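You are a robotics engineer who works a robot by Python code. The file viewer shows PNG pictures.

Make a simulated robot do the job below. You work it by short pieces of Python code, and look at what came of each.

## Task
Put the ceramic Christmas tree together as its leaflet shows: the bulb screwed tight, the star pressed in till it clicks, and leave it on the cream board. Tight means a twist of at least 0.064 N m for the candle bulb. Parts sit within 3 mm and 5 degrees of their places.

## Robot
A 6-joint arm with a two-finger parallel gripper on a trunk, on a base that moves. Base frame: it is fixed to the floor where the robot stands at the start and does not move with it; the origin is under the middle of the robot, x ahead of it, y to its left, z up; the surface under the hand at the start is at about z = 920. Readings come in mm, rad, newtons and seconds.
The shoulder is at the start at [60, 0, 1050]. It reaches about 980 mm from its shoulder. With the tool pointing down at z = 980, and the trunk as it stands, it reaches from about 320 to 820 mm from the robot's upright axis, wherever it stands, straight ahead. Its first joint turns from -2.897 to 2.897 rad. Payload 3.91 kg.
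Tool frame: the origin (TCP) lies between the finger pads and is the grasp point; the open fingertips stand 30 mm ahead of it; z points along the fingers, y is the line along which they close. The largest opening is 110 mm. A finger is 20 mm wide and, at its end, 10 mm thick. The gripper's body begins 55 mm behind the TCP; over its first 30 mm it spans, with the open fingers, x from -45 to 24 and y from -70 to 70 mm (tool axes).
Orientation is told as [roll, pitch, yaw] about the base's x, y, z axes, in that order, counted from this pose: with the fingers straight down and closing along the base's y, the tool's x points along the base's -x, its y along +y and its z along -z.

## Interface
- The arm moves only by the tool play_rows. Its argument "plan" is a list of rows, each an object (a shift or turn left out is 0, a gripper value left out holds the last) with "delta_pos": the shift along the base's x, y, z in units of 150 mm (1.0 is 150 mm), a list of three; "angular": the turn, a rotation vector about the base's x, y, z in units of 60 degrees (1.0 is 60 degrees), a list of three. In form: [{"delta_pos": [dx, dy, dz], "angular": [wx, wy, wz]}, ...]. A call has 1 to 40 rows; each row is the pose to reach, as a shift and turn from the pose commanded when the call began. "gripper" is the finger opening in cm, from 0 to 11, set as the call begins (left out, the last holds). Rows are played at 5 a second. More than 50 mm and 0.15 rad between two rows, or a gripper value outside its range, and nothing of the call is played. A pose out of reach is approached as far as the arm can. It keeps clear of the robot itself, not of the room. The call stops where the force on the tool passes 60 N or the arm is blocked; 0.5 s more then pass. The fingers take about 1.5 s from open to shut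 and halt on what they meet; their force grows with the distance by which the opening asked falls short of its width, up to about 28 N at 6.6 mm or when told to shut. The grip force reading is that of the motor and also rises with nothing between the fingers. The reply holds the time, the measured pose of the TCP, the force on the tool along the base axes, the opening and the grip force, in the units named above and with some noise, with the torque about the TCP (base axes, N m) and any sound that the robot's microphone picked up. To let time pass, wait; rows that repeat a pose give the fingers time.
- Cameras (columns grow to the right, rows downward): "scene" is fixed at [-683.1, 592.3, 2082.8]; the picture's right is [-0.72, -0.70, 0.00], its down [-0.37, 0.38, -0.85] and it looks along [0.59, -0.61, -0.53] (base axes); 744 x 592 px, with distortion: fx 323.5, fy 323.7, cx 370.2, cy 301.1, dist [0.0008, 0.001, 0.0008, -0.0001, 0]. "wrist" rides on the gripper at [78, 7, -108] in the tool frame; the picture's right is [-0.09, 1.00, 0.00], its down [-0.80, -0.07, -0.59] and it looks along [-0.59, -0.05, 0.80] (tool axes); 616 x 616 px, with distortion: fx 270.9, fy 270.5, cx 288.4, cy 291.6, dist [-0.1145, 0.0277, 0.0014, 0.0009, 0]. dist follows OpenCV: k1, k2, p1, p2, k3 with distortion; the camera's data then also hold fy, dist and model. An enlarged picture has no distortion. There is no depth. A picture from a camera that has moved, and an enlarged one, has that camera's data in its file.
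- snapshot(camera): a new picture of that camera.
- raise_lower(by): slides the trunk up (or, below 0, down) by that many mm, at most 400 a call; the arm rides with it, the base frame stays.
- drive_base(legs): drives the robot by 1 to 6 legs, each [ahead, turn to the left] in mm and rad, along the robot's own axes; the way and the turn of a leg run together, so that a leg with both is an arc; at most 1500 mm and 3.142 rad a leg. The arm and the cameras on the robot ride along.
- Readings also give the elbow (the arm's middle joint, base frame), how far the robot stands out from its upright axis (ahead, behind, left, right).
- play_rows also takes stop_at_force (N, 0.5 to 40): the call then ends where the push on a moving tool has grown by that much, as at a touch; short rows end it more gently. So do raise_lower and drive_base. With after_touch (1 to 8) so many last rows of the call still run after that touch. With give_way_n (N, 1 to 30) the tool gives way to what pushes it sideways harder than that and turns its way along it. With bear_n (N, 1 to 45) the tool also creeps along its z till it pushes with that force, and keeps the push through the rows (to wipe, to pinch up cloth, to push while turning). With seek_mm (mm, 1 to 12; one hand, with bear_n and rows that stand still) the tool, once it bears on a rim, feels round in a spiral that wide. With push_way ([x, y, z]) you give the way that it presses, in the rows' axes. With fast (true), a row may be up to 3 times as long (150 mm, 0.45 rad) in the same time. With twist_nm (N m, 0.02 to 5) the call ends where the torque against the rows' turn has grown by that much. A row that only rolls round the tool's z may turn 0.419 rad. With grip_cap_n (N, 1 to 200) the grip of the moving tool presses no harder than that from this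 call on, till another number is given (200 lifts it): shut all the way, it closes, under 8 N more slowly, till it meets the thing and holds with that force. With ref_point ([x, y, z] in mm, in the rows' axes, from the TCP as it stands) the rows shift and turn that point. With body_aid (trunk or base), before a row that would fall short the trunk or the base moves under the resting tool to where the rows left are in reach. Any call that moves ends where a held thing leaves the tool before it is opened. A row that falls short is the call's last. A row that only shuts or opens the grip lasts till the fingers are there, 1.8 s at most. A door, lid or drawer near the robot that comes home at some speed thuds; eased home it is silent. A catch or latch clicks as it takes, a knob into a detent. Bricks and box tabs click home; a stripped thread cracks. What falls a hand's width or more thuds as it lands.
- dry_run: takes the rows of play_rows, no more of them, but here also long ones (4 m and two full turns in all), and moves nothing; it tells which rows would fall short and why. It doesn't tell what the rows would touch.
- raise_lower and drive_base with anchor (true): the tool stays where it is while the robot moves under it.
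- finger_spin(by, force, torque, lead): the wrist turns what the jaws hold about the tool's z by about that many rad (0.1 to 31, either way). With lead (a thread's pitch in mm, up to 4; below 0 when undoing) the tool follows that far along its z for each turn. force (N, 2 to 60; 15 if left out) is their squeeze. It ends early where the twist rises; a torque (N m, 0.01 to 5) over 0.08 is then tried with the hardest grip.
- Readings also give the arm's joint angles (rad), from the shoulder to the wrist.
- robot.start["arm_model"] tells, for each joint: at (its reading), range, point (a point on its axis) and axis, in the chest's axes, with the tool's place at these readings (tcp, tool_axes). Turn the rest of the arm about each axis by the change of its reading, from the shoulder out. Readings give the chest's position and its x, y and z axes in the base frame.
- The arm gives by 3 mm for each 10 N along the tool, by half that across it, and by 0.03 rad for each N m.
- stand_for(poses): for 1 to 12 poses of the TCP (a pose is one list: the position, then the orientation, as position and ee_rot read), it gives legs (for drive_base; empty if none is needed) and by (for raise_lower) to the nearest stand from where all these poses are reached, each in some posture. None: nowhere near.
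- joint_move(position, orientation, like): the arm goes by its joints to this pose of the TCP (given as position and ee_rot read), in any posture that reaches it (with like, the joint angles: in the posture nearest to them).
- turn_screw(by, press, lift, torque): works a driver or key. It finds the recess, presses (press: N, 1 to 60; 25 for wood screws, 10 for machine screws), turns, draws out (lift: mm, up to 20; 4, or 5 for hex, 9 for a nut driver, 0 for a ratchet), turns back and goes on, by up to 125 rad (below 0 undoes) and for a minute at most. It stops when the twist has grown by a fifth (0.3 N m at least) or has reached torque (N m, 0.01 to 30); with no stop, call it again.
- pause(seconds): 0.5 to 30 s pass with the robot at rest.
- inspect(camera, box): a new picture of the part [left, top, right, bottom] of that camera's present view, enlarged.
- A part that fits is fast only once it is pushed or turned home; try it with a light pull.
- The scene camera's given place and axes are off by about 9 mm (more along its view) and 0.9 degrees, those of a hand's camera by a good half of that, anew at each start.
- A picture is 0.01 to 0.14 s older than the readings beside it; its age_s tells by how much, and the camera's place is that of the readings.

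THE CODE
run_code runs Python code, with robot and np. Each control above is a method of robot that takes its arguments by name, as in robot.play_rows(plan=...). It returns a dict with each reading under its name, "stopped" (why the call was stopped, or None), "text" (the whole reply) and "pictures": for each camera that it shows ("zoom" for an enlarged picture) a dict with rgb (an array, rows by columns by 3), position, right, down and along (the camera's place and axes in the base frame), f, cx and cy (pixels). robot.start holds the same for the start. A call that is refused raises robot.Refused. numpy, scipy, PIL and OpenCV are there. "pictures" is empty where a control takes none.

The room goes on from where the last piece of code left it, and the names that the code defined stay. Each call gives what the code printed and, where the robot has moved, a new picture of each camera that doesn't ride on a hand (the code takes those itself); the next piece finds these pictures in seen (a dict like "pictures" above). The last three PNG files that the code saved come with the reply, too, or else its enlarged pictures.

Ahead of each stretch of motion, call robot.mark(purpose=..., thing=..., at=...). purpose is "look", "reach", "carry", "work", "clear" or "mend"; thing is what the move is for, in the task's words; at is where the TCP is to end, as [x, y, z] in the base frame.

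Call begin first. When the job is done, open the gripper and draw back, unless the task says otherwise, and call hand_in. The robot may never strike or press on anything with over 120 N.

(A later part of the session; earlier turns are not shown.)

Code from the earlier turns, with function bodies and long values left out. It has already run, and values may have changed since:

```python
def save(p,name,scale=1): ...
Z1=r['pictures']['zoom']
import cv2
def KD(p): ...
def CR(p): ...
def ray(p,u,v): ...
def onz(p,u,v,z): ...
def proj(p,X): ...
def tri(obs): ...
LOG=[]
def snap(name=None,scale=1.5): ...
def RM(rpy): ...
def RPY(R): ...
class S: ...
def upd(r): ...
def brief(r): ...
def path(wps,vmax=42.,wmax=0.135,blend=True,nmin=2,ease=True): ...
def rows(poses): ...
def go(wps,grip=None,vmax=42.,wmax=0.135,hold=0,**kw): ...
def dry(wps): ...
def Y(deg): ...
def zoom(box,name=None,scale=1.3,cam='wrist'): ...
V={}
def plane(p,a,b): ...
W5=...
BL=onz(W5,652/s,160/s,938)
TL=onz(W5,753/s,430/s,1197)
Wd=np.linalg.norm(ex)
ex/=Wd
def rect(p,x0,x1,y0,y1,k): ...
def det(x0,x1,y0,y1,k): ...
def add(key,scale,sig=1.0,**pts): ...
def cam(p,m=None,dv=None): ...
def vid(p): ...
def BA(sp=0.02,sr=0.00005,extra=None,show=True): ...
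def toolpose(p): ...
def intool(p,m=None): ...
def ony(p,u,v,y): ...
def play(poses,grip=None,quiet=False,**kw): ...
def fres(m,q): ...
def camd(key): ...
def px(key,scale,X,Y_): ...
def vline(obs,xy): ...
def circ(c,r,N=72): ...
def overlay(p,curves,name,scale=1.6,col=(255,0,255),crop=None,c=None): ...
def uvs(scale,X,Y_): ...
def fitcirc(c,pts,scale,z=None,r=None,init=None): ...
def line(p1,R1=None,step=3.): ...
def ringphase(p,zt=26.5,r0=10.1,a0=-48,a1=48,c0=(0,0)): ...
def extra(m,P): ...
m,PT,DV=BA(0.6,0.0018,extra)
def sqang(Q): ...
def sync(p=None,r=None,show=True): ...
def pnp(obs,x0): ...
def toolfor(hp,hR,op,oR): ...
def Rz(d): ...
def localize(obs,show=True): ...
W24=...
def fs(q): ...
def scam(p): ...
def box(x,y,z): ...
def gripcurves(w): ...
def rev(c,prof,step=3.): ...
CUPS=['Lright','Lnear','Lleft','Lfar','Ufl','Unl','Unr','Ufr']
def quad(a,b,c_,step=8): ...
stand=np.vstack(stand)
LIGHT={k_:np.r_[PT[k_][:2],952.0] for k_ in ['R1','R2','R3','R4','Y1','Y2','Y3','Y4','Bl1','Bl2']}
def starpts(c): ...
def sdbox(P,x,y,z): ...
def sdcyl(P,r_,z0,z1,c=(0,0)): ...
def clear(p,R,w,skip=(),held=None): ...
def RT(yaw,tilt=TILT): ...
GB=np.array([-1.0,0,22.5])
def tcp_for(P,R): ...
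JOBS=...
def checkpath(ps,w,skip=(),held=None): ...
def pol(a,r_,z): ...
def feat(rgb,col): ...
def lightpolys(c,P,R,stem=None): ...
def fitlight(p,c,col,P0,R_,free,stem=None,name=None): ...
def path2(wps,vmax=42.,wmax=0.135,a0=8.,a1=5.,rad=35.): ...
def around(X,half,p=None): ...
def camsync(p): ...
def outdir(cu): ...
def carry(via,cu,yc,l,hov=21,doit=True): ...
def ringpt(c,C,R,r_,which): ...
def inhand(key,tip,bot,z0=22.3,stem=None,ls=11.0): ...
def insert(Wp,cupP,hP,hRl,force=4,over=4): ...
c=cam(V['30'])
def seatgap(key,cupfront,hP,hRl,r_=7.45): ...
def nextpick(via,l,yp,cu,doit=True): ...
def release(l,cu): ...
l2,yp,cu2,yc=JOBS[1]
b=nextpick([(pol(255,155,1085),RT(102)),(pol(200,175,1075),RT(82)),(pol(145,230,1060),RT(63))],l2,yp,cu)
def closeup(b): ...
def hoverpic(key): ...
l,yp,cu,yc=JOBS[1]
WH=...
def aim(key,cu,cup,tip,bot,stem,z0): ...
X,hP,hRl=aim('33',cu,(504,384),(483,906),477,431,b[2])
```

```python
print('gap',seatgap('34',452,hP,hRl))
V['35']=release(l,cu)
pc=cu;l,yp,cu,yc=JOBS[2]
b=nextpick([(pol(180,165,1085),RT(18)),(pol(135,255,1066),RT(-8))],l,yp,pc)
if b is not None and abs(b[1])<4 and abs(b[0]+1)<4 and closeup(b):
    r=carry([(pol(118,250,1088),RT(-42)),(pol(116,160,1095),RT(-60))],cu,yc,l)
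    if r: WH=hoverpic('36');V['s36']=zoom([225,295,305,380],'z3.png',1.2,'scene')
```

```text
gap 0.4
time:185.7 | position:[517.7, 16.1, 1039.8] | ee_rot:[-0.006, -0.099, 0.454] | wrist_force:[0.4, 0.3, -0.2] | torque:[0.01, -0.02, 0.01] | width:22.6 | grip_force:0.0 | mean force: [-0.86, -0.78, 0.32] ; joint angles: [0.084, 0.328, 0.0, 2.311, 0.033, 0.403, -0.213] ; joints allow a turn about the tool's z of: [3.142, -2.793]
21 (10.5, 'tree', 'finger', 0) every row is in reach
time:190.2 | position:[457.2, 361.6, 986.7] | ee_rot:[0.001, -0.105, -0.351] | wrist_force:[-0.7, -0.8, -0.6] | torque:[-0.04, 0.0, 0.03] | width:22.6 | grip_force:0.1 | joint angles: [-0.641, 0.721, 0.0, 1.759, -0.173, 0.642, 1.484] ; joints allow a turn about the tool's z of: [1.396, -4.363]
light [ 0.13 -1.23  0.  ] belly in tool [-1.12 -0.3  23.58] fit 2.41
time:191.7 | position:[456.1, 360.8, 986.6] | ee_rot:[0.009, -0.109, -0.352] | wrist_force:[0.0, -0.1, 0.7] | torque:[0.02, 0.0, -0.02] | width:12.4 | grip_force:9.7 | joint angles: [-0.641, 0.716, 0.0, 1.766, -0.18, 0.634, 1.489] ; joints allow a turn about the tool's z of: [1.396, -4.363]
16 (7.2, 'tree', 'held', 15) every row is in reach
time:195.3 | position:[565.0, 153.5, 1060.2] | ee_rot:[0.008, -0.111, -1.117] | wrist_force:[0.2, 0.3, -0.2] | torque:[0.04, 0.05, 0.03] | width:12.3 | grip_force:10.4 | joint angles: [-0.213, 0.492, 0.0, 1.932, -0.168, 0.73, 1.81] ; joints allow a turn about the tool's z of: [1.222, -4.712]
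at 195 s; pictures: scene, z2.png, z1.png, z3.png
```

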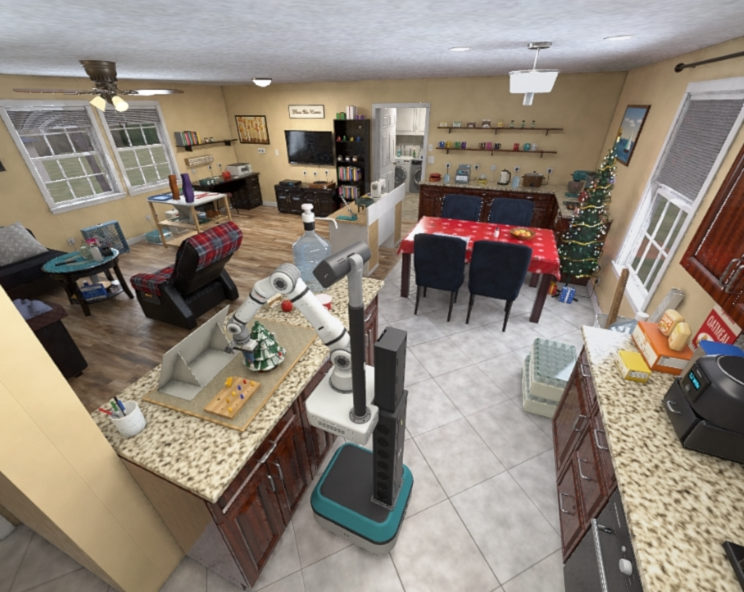

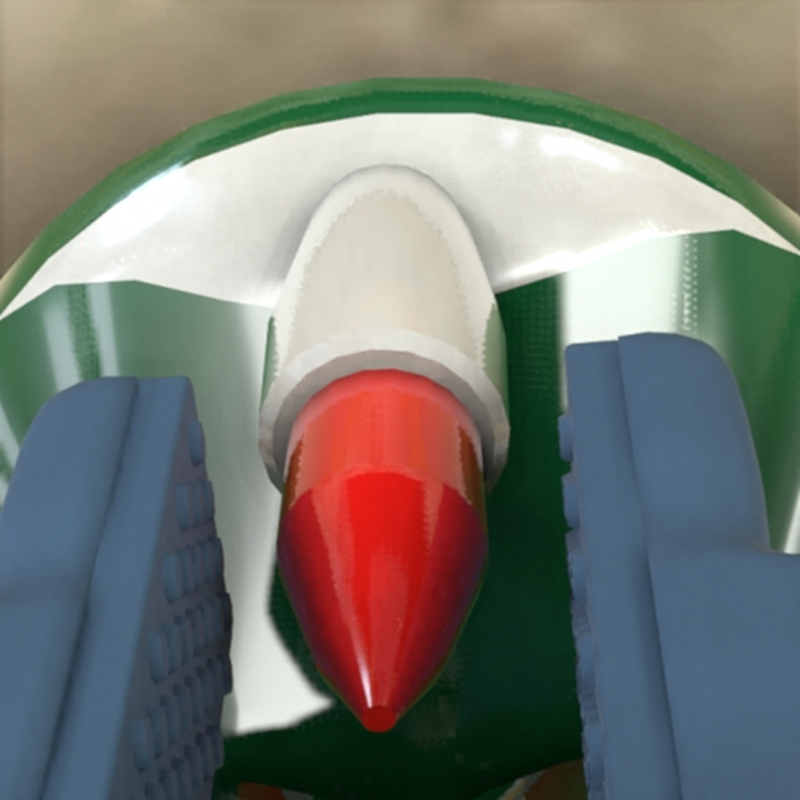

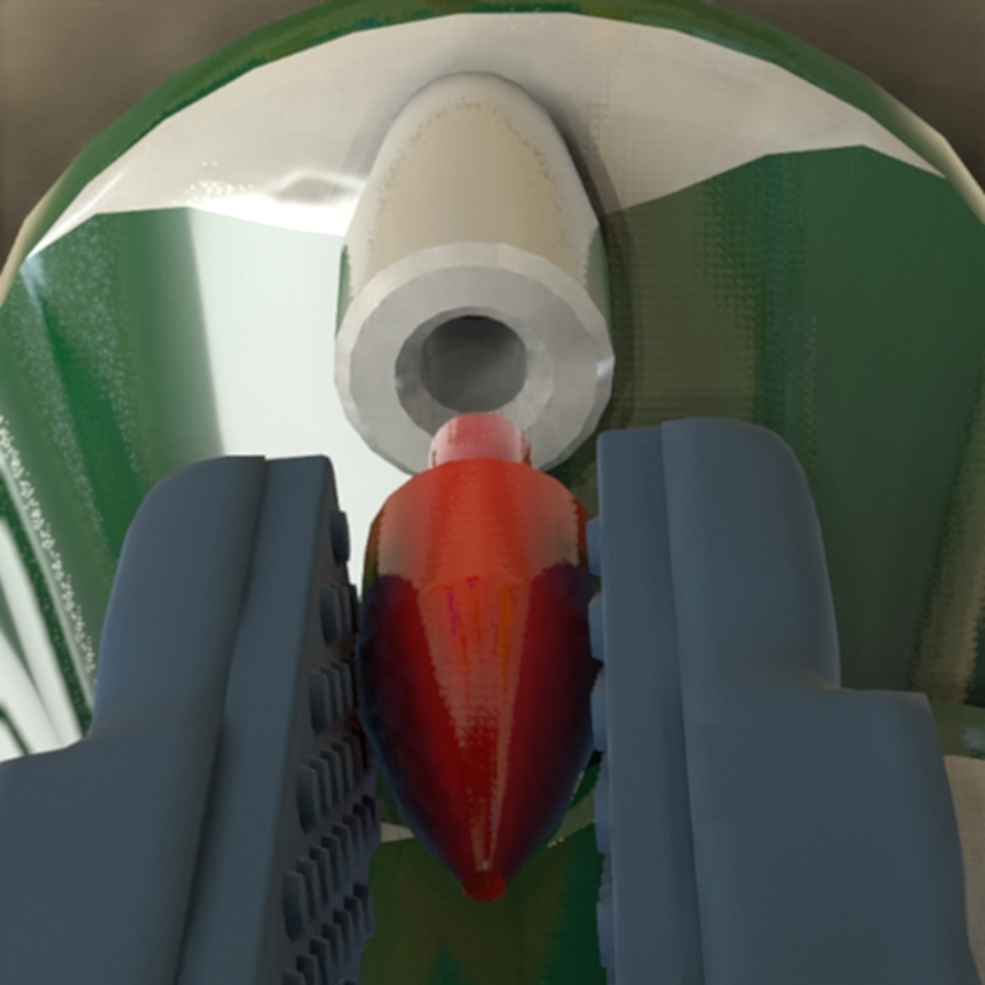

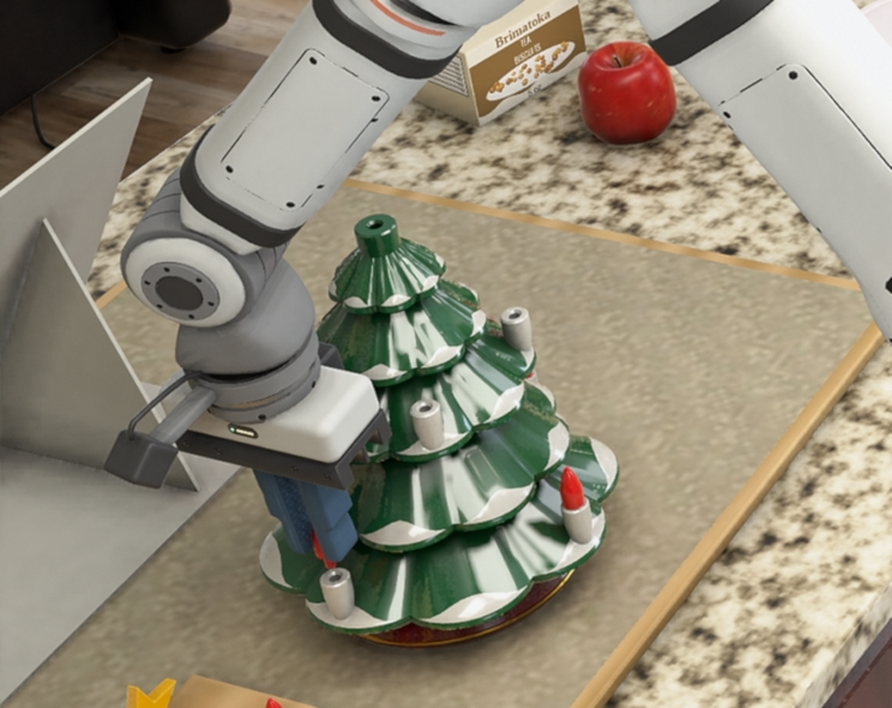

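```python
def aim(key,cu,cup,tip,bot,stem,z0):
    hP,hRl,q=inhand(key,tip,(0,bot),z0=z0,stem=(0,stem[1]),ls=10.0)
    ct=intool(V[key]);u=(proj(ct,hP-hRl@[0,0,9])[0][0]+.5)*1.6-.5;hP=hP+[0,(stem[0]+1.5-u)/17.0,0]
    tp,tR=toolpose(V[key]);dz=(S.p[2]-tp[2])/2
    X=onz(cam(V[key]),*uvs(1.6,*cup),PT[cu][2]-dz);print('in hand',q,hP,'cup',X-PT[cu])
    return X,hP,hRl
X,hP,hRl=aim('36',cu,(474.5,374),(485,885),459,(480,412),b[2])
W=insert(WH,X,hP,hRl);V['37']=zoom([245,200,325,290],'z1.png',1.6)
```

```text
in hand [-0.9   0.24 23.65  0.38] [ 0.35 -0.14 35.09] cup [ 1.06 -0.8   0.22]
shift [-0.34 -0.29  0.  ] gap 8.7 to seat 19.7
time:198.2 | position:[565.7, 154.0, 1040.9] | ee_rot:[0.01, -0.111, -1.117] | wrist_force:[-0.1, -0.8, 1.7] | torque:[0.05, 0.0, 0.01] | width:12.3 | grip_force:10.5 | joint angles: [-0.213, 0.525, 0.0, 1.943, -0.178, 0.686, 1.822] ; joints allow a turn about the tool's z of: [1.047, -4.712] ; stopped in row 12: the force on the tool changed by as much as was asked; the commanded pose now lies on the row's line, as far along as the tool got
went down 19.1 19.3 of 19.7
at 198 s; pictures: scene, z1.png
```

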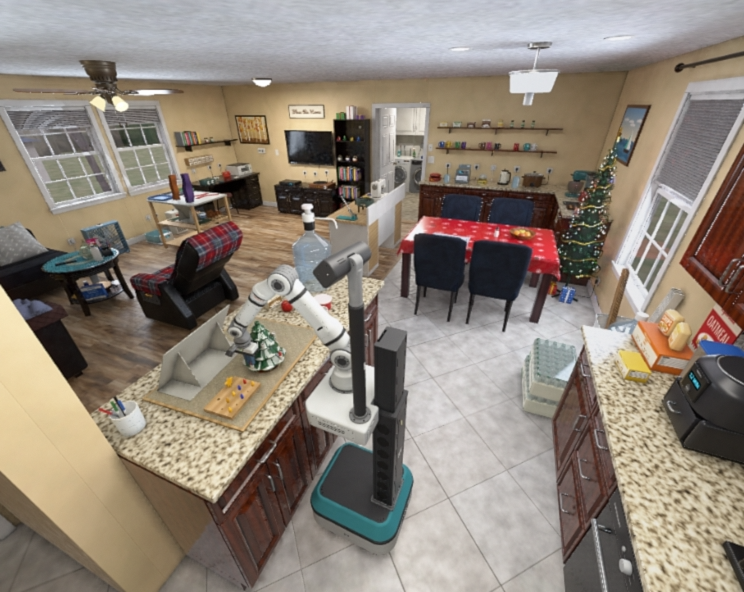

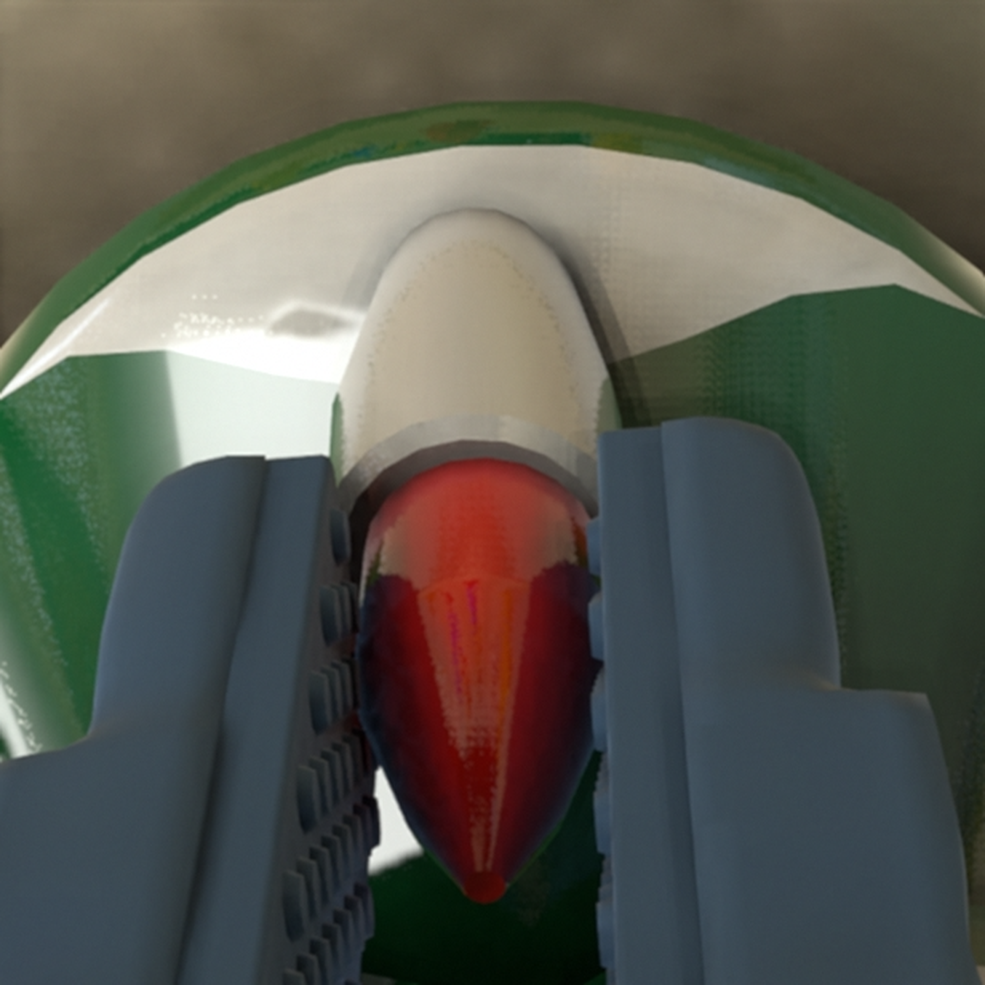

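```python
print('gap',seatgap('37',440,hP,hRl))
V['38']=release(l,cu)
pc=cu;l,yp,cu,yc='R1',-85,'Lfar',-146
b=nextpick([(pol(117,155,1078),RT(-78))],l,yp,pc)
if b is not None and abs(b[1])<4 and abs(b[0]+1)<4 and closeup(b):
    r=carry([(pol(108,160,1075),RT(-92)),(pol(75,140,1090),RT(-116)),(pol(42,126,1094),RT(-138))],cu,yc,l)
    if r: WH=hoverpic('39');V['s39']=zoom([215,290,305,380],'z3.png',1.2,'scene')
```

```text
gap -0.2
time:198.9 | position:[564.1, 153.2, 1041.5] | ee_rot:[0.008, -0.111, -1.117] | wrist_force:[-0.5, -0.1, 0.6] | torque:[0.0, -0.02, 0.0] | width:23.2 | grip_force:0.0 | mean force: [-0.12, -0.01, 0.29] ; joint angles: [-0.213, 0.524, 0.0, 1.944, -0.178, 0.684, 1.822] ; joints allow a turn about the tool's z of: [1.047, -4.712]
14 (11.0, 'tree', 'finger', 0) every row is in reach
time:202.0 | position:[528.5, 220.7, 986.1] | ee_rot:[-0.005, -0.099, -1.482] | wrist_force:[-0.6, -0.8, -0.6] | torque:[-0.03, -0.01, -0.01] | width:23.2 | grip_force:0.0 | joint angles: [-0.351, 0.663, 0.0, 1.888, -0.129, 0.656, 2.293] ; joints allow a turn about the tool's z of: [0.698, -5.236]
light [ 0.41 -0.71  0.  ] belly in tool [-2.57  0.4  23.15] fit 4.16
time:203.4 | position:[528.9, 217.3, 986.6] | ee_rot:[-0.005, -0.099, -1.482] | wrist_force:[-0.2, 0.3, -0.2] | torque:[0.0, -0.01, -0.01] | width:12.3 | grip_force:10.5 | mean force: [-0.02, 0.18, 0.72] ; joint angles: [-0.347, 0.66, 0.0, 1.892, -0.129, 0.654, 2.292] ; joints allow a turn about the tool's z of: [0.698, -5.236]
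18 (-1.5, 'stand', 'cam', 14) every row is in reach
at 203 s; pictures: scene, z2.png, z1.png
```

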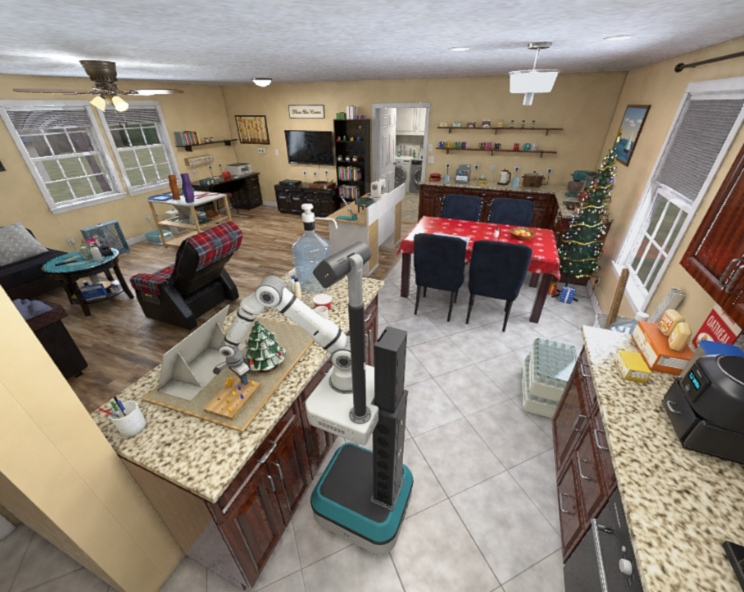

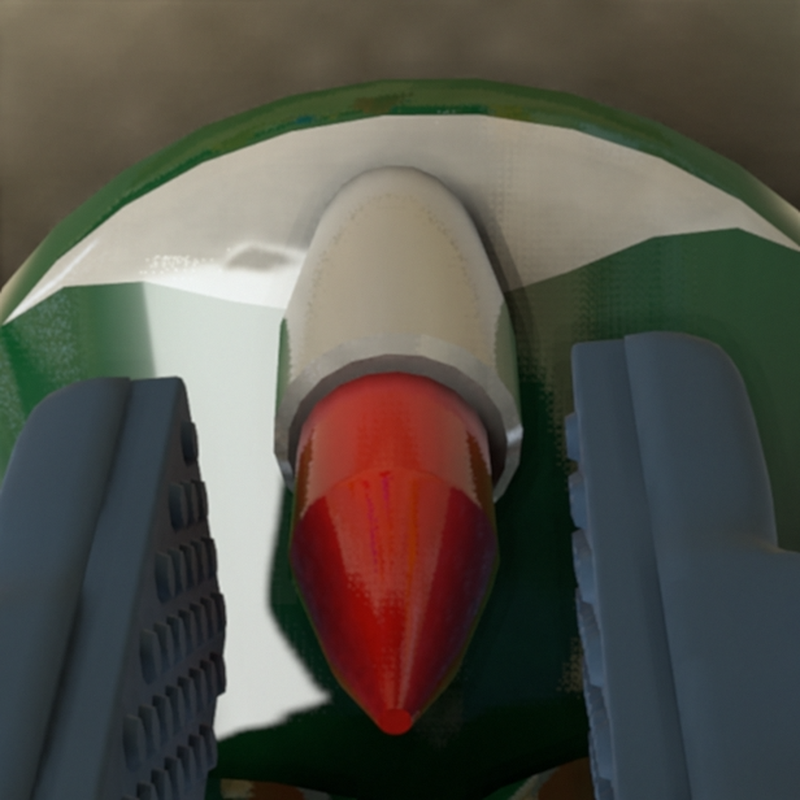

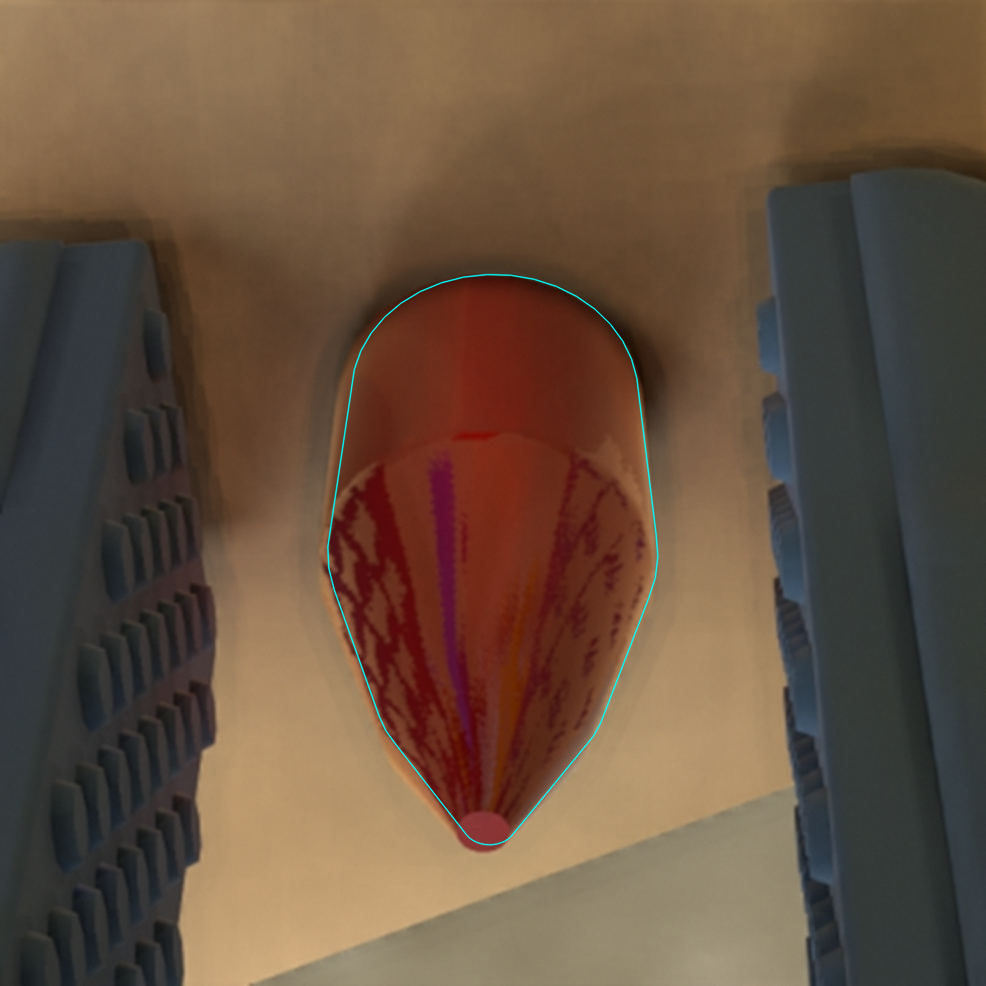

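```python
X,e=tri([(scam(Z1),*uvs(1.3,654,67)),(cam(W5),*uvs(1.5,753,430))]);print(X,e,TL)
X2,e=tri([(scam(Z1),*uvs(1.3,195,419)),(cam(W24),*uvs(1.5,877,601))]);print(X2,e,TL+ex*Wd)
stand=np.vstack([stand,quad(X,BL,X2)])
def carry2(via,cu,yc,l,hov=19,doit=True):
    H=tcp_for(PT[cu],RT(yc))+[0,0,hov]
    ps=path2([(S.cp+[0,0,45],S.cR)]+via+[(H,RT(yc))],vmax=34,wmax=0.11,a0=6,a1=3.5,rad=22)
    LS=LIGHT.pop(l,None);cl=checkpath(ps,13,skip=('block',),held=True)
    others=tuple(['block','tree','star']+['cup'+k_ for k_ in CUPS]+list(LIGHT))
    d=robot.dry_run(plan=rows(ps))['text'];print(len(ps),cl,'stand',checkpath(ps,13,skip=others),d)
    if cl[0]<2.5 or 'every row' not in d or not doit:
        if LS is not None: LIGHT[l]=LS
        return None
    robot.mark(purpose='carry',thing=('red' if l[0]=='R' else 'yellow')+' light',at=[float(x) for x in H-[0,0,hov]])
    return play(ps)
via=[(pol(110,160,1072),RT(-90)),(pol(88,132,1072),RT(-104)),(pol(62,119,1068),RT(-121)),(pol(42,111,1065),RT(-134))]
carry2(via,cu,-146,l,doit=False)
H=tcp_for(PT[cu],RT(-146));print(clear(H,RT(-146),23,skip=('cupLfar',)),clear(H+[0,0,19],RT(-146),13,skip=('cupLfar','tree')))
```

```text
[ 855.62   80.2  1194.35] [1.1 1.1] [ 855.08   87.67 1197.  ]
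[ 667.74  456.65 1196.89] [0.17 0.17] [ 670.18  460.   1197.  ]
19 (7.0, 'tree', 'held', 18) stand (14.0, 'stand', 'cam', 13) every row is in reach
[(4.4, 'tree', 'finger'), (11.6, 'tree', 'motor'), (20.7, 'cupUfr', 'motor')] [(19.4, 'stand', 'cam'), (21.6, 'stand', 'arm'), (25.4, 'cupUfr', 'motor')]
at 203 s; pictures: scene
```

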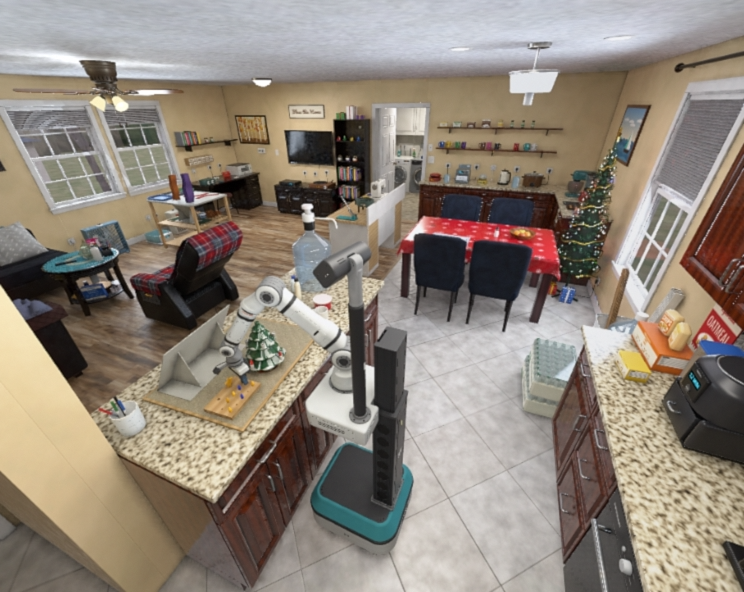

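```python
via=[(pol(110,160,1072),RT(-88)),(pol(88,132,1070),RT(-97)),(pol(62,118,1066),RT(-112)),(pol(42,109,1063),RT(-128))]
r=carry2(via,cu,-146,l)
if r: WH=hoverpic('39');V['s39']=zoom([215,290,305,380],'z3.png',1.2,'scene')
```

```text
20 (7.0, 'tree', 'held', 19) stand (17.1, 'stand', 'cam', 13) every row is in reach
time:208.0 | position:[702.0, 103.0, 1058.6] | ee_rot:[-0.003, -0.1, -2.551] | wrist_force:[0.1, 0.0, 0.8] | torque:[-0.02, 0.02, 0.02] | width:12.3 | grip_force:9.9 | joint angles: [0.012, 0.742, 0.0, 1.47, -0.028, 1.028, 2.906] ; joints allow a turn about the tool's z of: [0.0, -5.934]
at 208 s; pictures: scene, z1.png, z3.png
```

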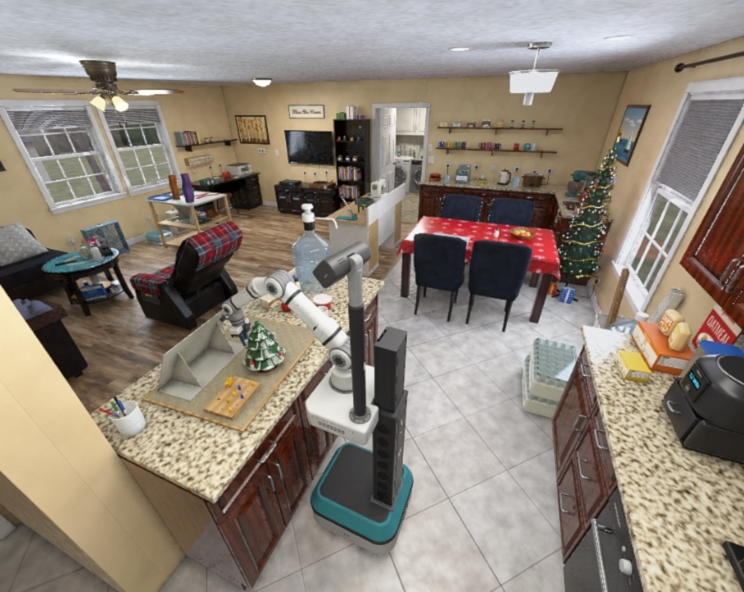

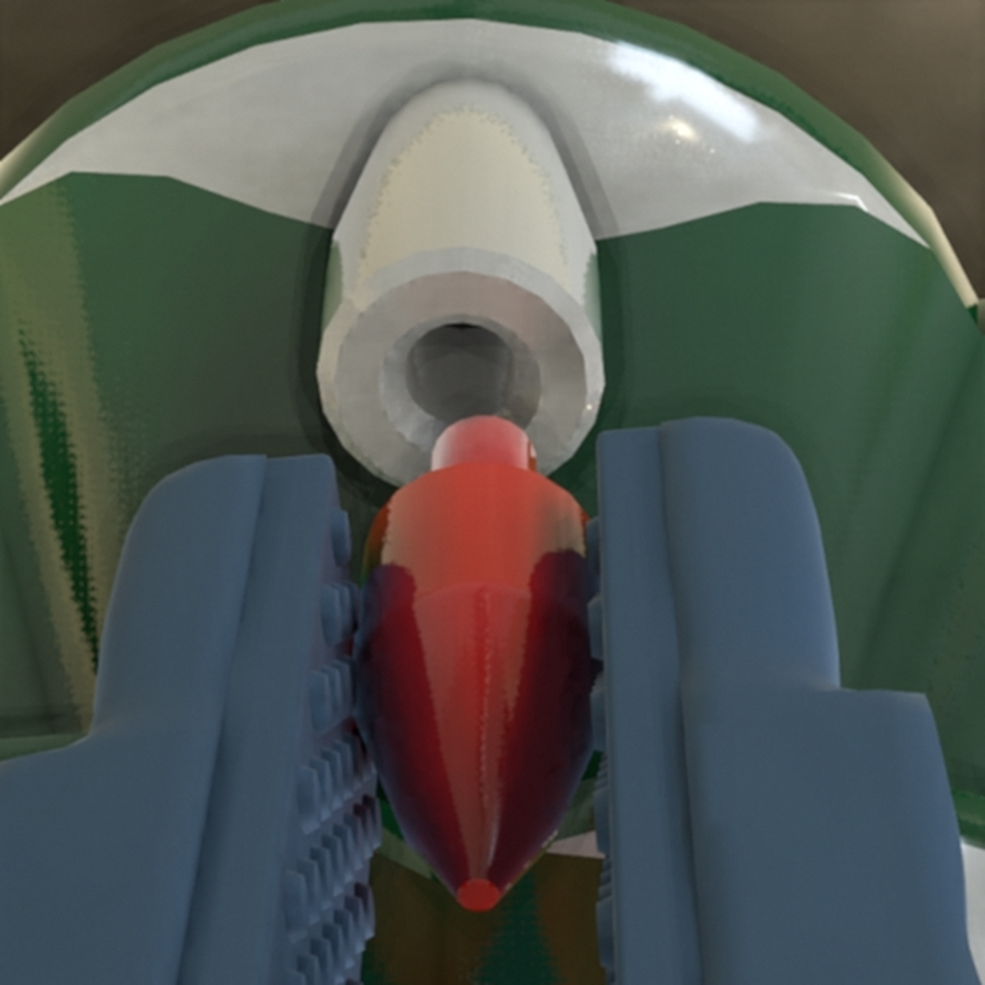

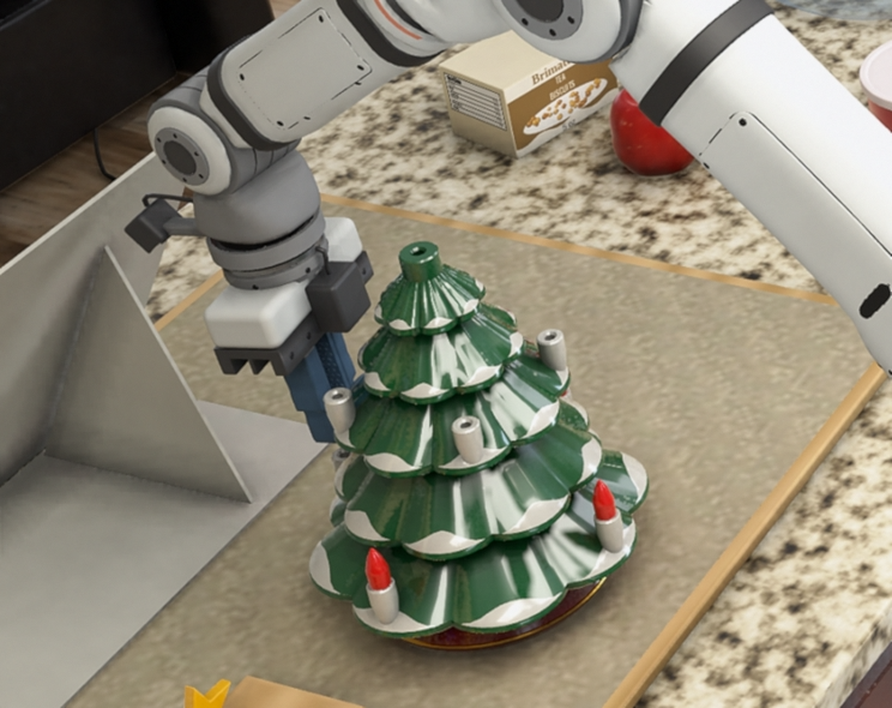

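```python
X,hP,hRl=aim('39',cu,(461,383),(479,894),461,(484,416),b[2])
W=insert(WH,X,hP,hRl);V['40']=zoom([245,200,325,290],'z1.png',1.6)
```

```text
in hand [-0.74 -0.02 22.84  0.8 ] [ 0.55  0.14 34.27] cup [ 1.8  -1.6  -0.46]
shift [-0.47  1.48  0.  ] gap 7.2 to seat 18.2
time:210.9 | position:[701.3, 106.4, 1039.6] | ee_rot:[-0.001, -0.101, -2.551] | wrist_force:[-0.1, -0.7, 1.4] | torque:[-0.01, 0.03, -0.02] | width:12.3 | grip_force:10.2 | joint angles: [0.009, 0.77, 0.0, 1.473, -0.028, 0.997, 2.911] ; joints allow a turn about the tool's z of: [0.0, -5.934] ; stopped in row 12: the force on the tool changed by as much as was asked; the commanded pose now lies on the row's line, as far along as the tool got
went down 18.6 19.0 of 18.2
at 211 s; pictures: scene, z1.png
```

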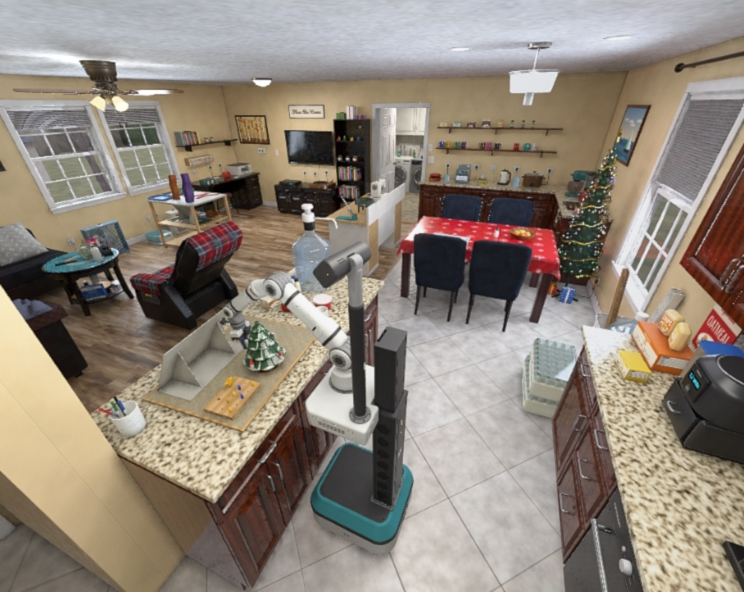

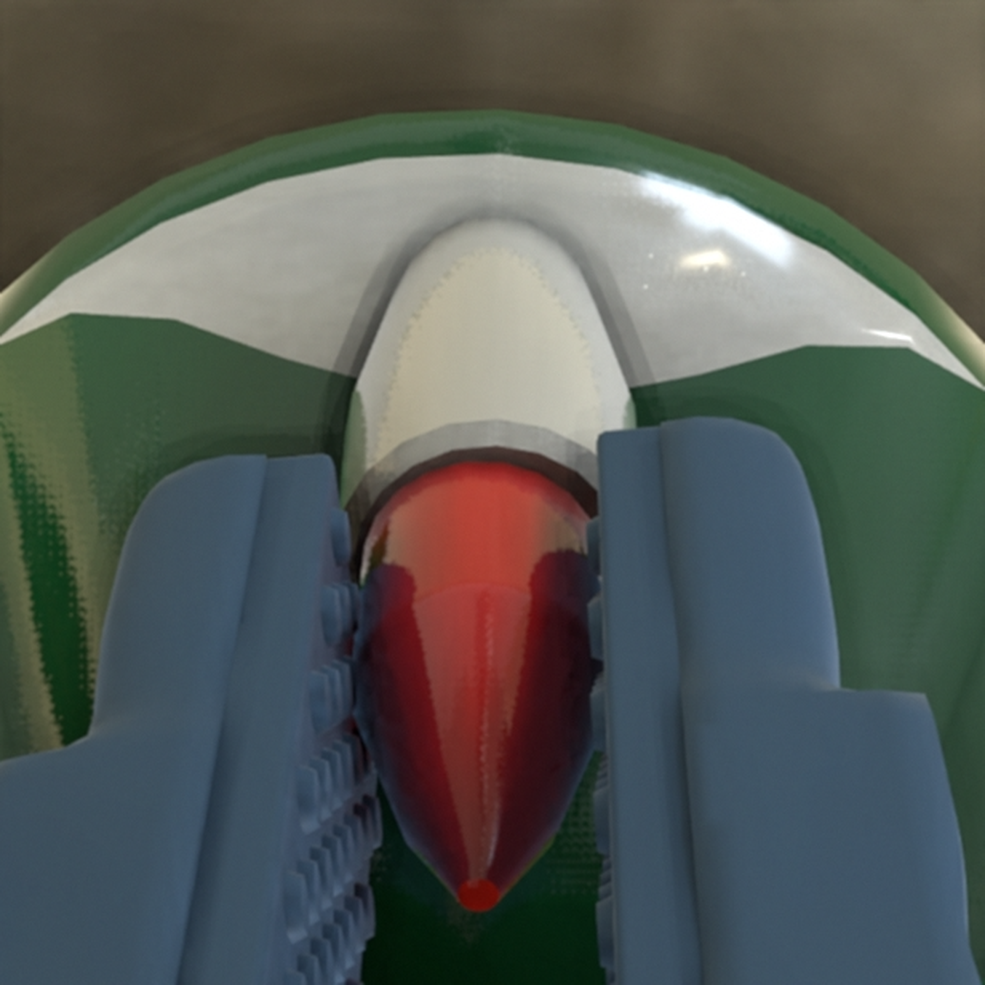

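```python
V['41']=release(l,cu)
pc=cu;l,yp,cu,yc='Y1',-88,'Ufl',-109.1
G=tcp_for(LIGHT[l],RT(yp))
wp=[(S.cp+[0,0,36],S.cR),(pol(42,107,1078),RT(-127)),(pol(62,116,1080),RT(-111)),(pol(90,130,1085),RT(-96)),(pol(118,160,1085),RT(-88)),(G+[0,0,55],RT(yp)),(G,RT(yp))]
ps=path2(wp,vmax=36,wmax=0.115,a0=5,a1=3.5,rad=16)
others=tuple(['block','tree','star']+['cup'+k_ for k_ in CUPS]+list(LIGHT))
print(len(ps),checkpath(ps,23,skip=('block',l,'cupLfar')),checkpath(ps,23,skip=others),checkpath(ps,23,skip=tuple(x for x in others+('stand',) if x!='inLfar')),checkpath(ps[3:],23,skip=('block',l,'cupLfar','inLfar')))
print(robot.dry_run(plan=rows(ps))['text'])
```

```text
time:211.6 | position:[700.4, 107.3, 1038.8] | ee_rot:[-0.001, -0.101, -2.551] | wrist_force:[0.1, 0.8, -0.5] | torque:[0.0, -0.04, 0.01] | width:23.4 | grip_force:0.1 | mean force: [0.09, -0.76, 0.76] ; joint angles: [0.007, 0.77, 0.0, 1.473, -0.028, 0.997, 2.913] ; joints allow a turn about the tool's z of: [0.0, -5.934]
22 (2.3, 'inLfar', 'finger', 0) (10.9, 'stand', 'cam', 4) (2.3, 'inLfar', 'finger', 0) (7.3, 'tree', 'finger', 0)
every row is in reach
at 212 s; pictures: scene, z2.png
```

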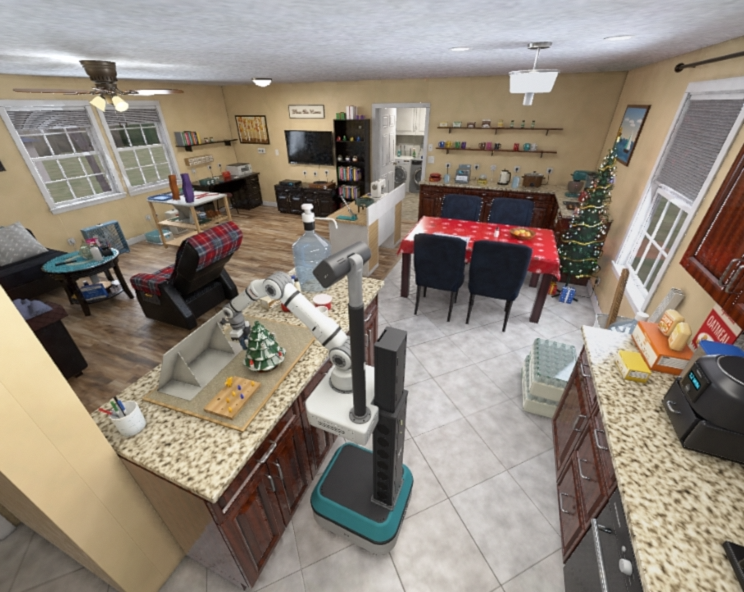

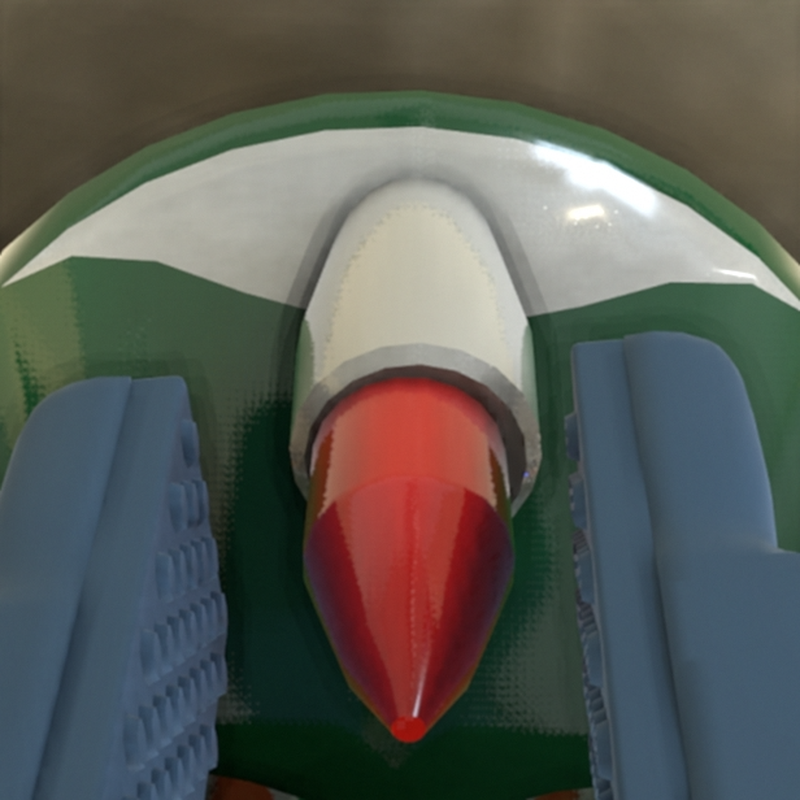

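```python
wp=[(S.cp+[0,0,37],RT(-146,2)),(pol(42,105,1079),RT(-127,1.5)),(pol(62,114,1081),RT(-111,2)),(pol(90,130,1085),RT(-96,4)),(pol(118,160,1085),RT(-88)),(G+[0,0,55],RT(yp)),(G,RT(yp))]
ps=path2(wp,vmax=36,wmax=0.115,a0=5,a1=3.5,rad=16)
c1=checkpath(ps,23,skip=('block',l,'cupLfar','inLfar'));c2=checkpath(ps,23,skip=others);c3=checkpath(ps,23,skip=tuple(x for x in others+('stand',) if x!='inLfar'))
d=robot.dry_run(plan=rows(ps))['text'];print(len(ps),c1,c2,c3,d)
def atlight(l):
    p=snap();z=zoom([250,225,320,295])
    P,R_,q,e=fitlight(z,cam(z),l[0],LIGHT[l],np.eye(3),[([1,0,0],3),([0,1,0],3)],name='z1.png')
    tp,tR=toolpose(p);b=tR.T@(P+[0,0,11.5]-(tp+[0,0,(S.p[2]-tp[2])/2]));print('light',P-LIGHT[l],'belly in tool',b,'fit',round(e,2))
    return b
if c1[0]>3 and c2[0]>12 and c3[0]>1.5 and 'every row' in d:
    robot.mark(purpose='reach',thing='yellow light',at=[float(x) for x in G])
    r=play(ps);b=atlight(l)
```

```text
22 (3.9, 'tree', 'finger', 0) (16.2, 'stand', 'cam', 3) (2.3, 'inLfar', 'finger', 0) every row is in reach
time:216.2 | position:[489.2, 197.7, 987.3] | ee_rot:[0.002, -0.102, -1.539] | wrist_force:[0.2, 0.1, 0.4] | torque:[0.03, 0.01, -0.01] | width:23.4 | grip_force:0.0 | joint angles: [-0.372, 0.592, 0.0, 2.035, -0.148, 0.585, 2.389] ; joints allow a turn about the tool's z of: [0.524, -5.411]
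light [-0.19 -1.3   0.  ] belly in tool [ 0.37 -0.21 23.75] fit 18.05
at 216 s; pictures: scene, z1.png
```

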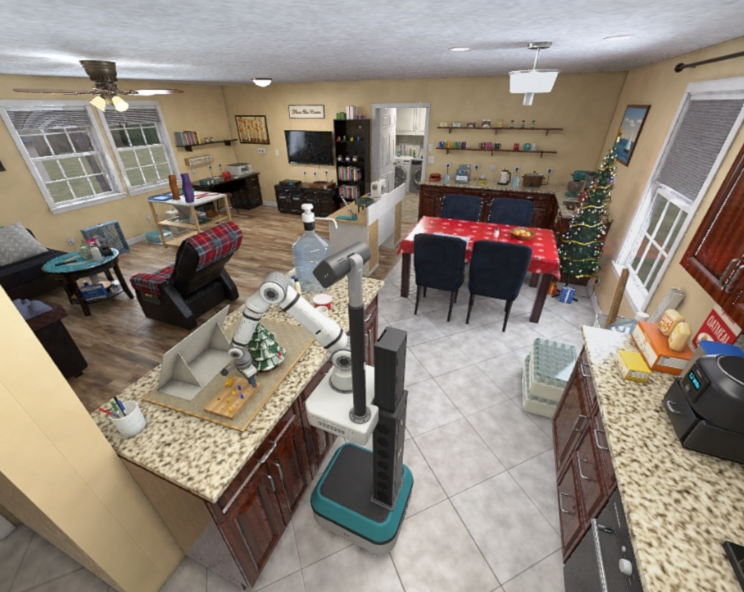

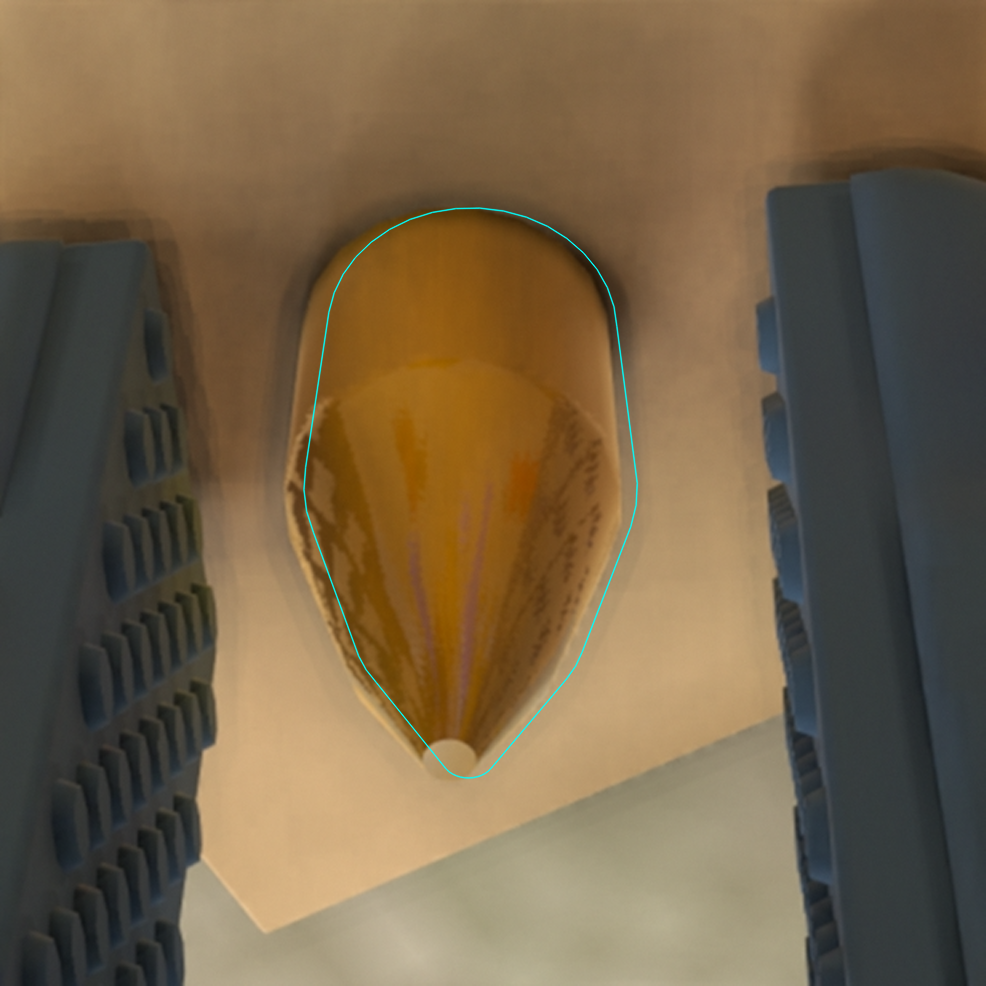

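```python
def feat(rgb,col):
    a=cv2.GaussianBlur(np.asarray(rgb).astype('float32'),(0,0),0.8);s_=a.sum(2)+20
    if col=='R': return (a[...,0]-np.maximum(a[...,1],a[...,2]))/s_-0.235
    return (np.minimum(a[...,0],a[...,1])-a[...,2])/s_-0.15
b=np.array([0.37,-0.86,23.75])
if closeup(b):
    r=carry([(pol(122,165,1105),RT(-91)),(pol(95,112,1178),RT(-102))],cu,yc,l)
    if r: WH=hoverpic('42');V['s42']=zoom([215,290,305,380],'z3.png',1.2,'scene')
```

```text
time:217.7 | position:[489.3, 199.7, 987.3] | ee_rot:[0.002, -0.104, -1.539] | wrist_force:[-0.6, 0.0, 0.8] | torque:[-0.04, 0.02, 0.0] | width:12.6 | grip_force:10.0 | mean force: [-0.03, -0.19, 0.44] ; joint angles: [-0.375, 0.592, 0.0, 2.033, -0.148, 0.588, 2.395] ; joints allow a turn about the tool's z of: [0.524, -5.411]
15 (8.0, 'tree', 'held', 14) every row is in reach
time:221.2 | position:[632.4, 126.4, 1156.8] | ee_rot:[0.004, -0.108, -1.903] | wrist_force:[-0.6, 0.3, 0.1] | torque:[-0.04, 0.02, -0.05] | width:12.6 | grip_force:10.0 | joint angles: [-0.089, 0.487, 0.0, 1.627, -0.089, 1.103, 2.389] ; joints allow a turn about the tool's z of: [0.524, -5.411]
at 221 s; pictures: scene, z1.png, z3.png
```

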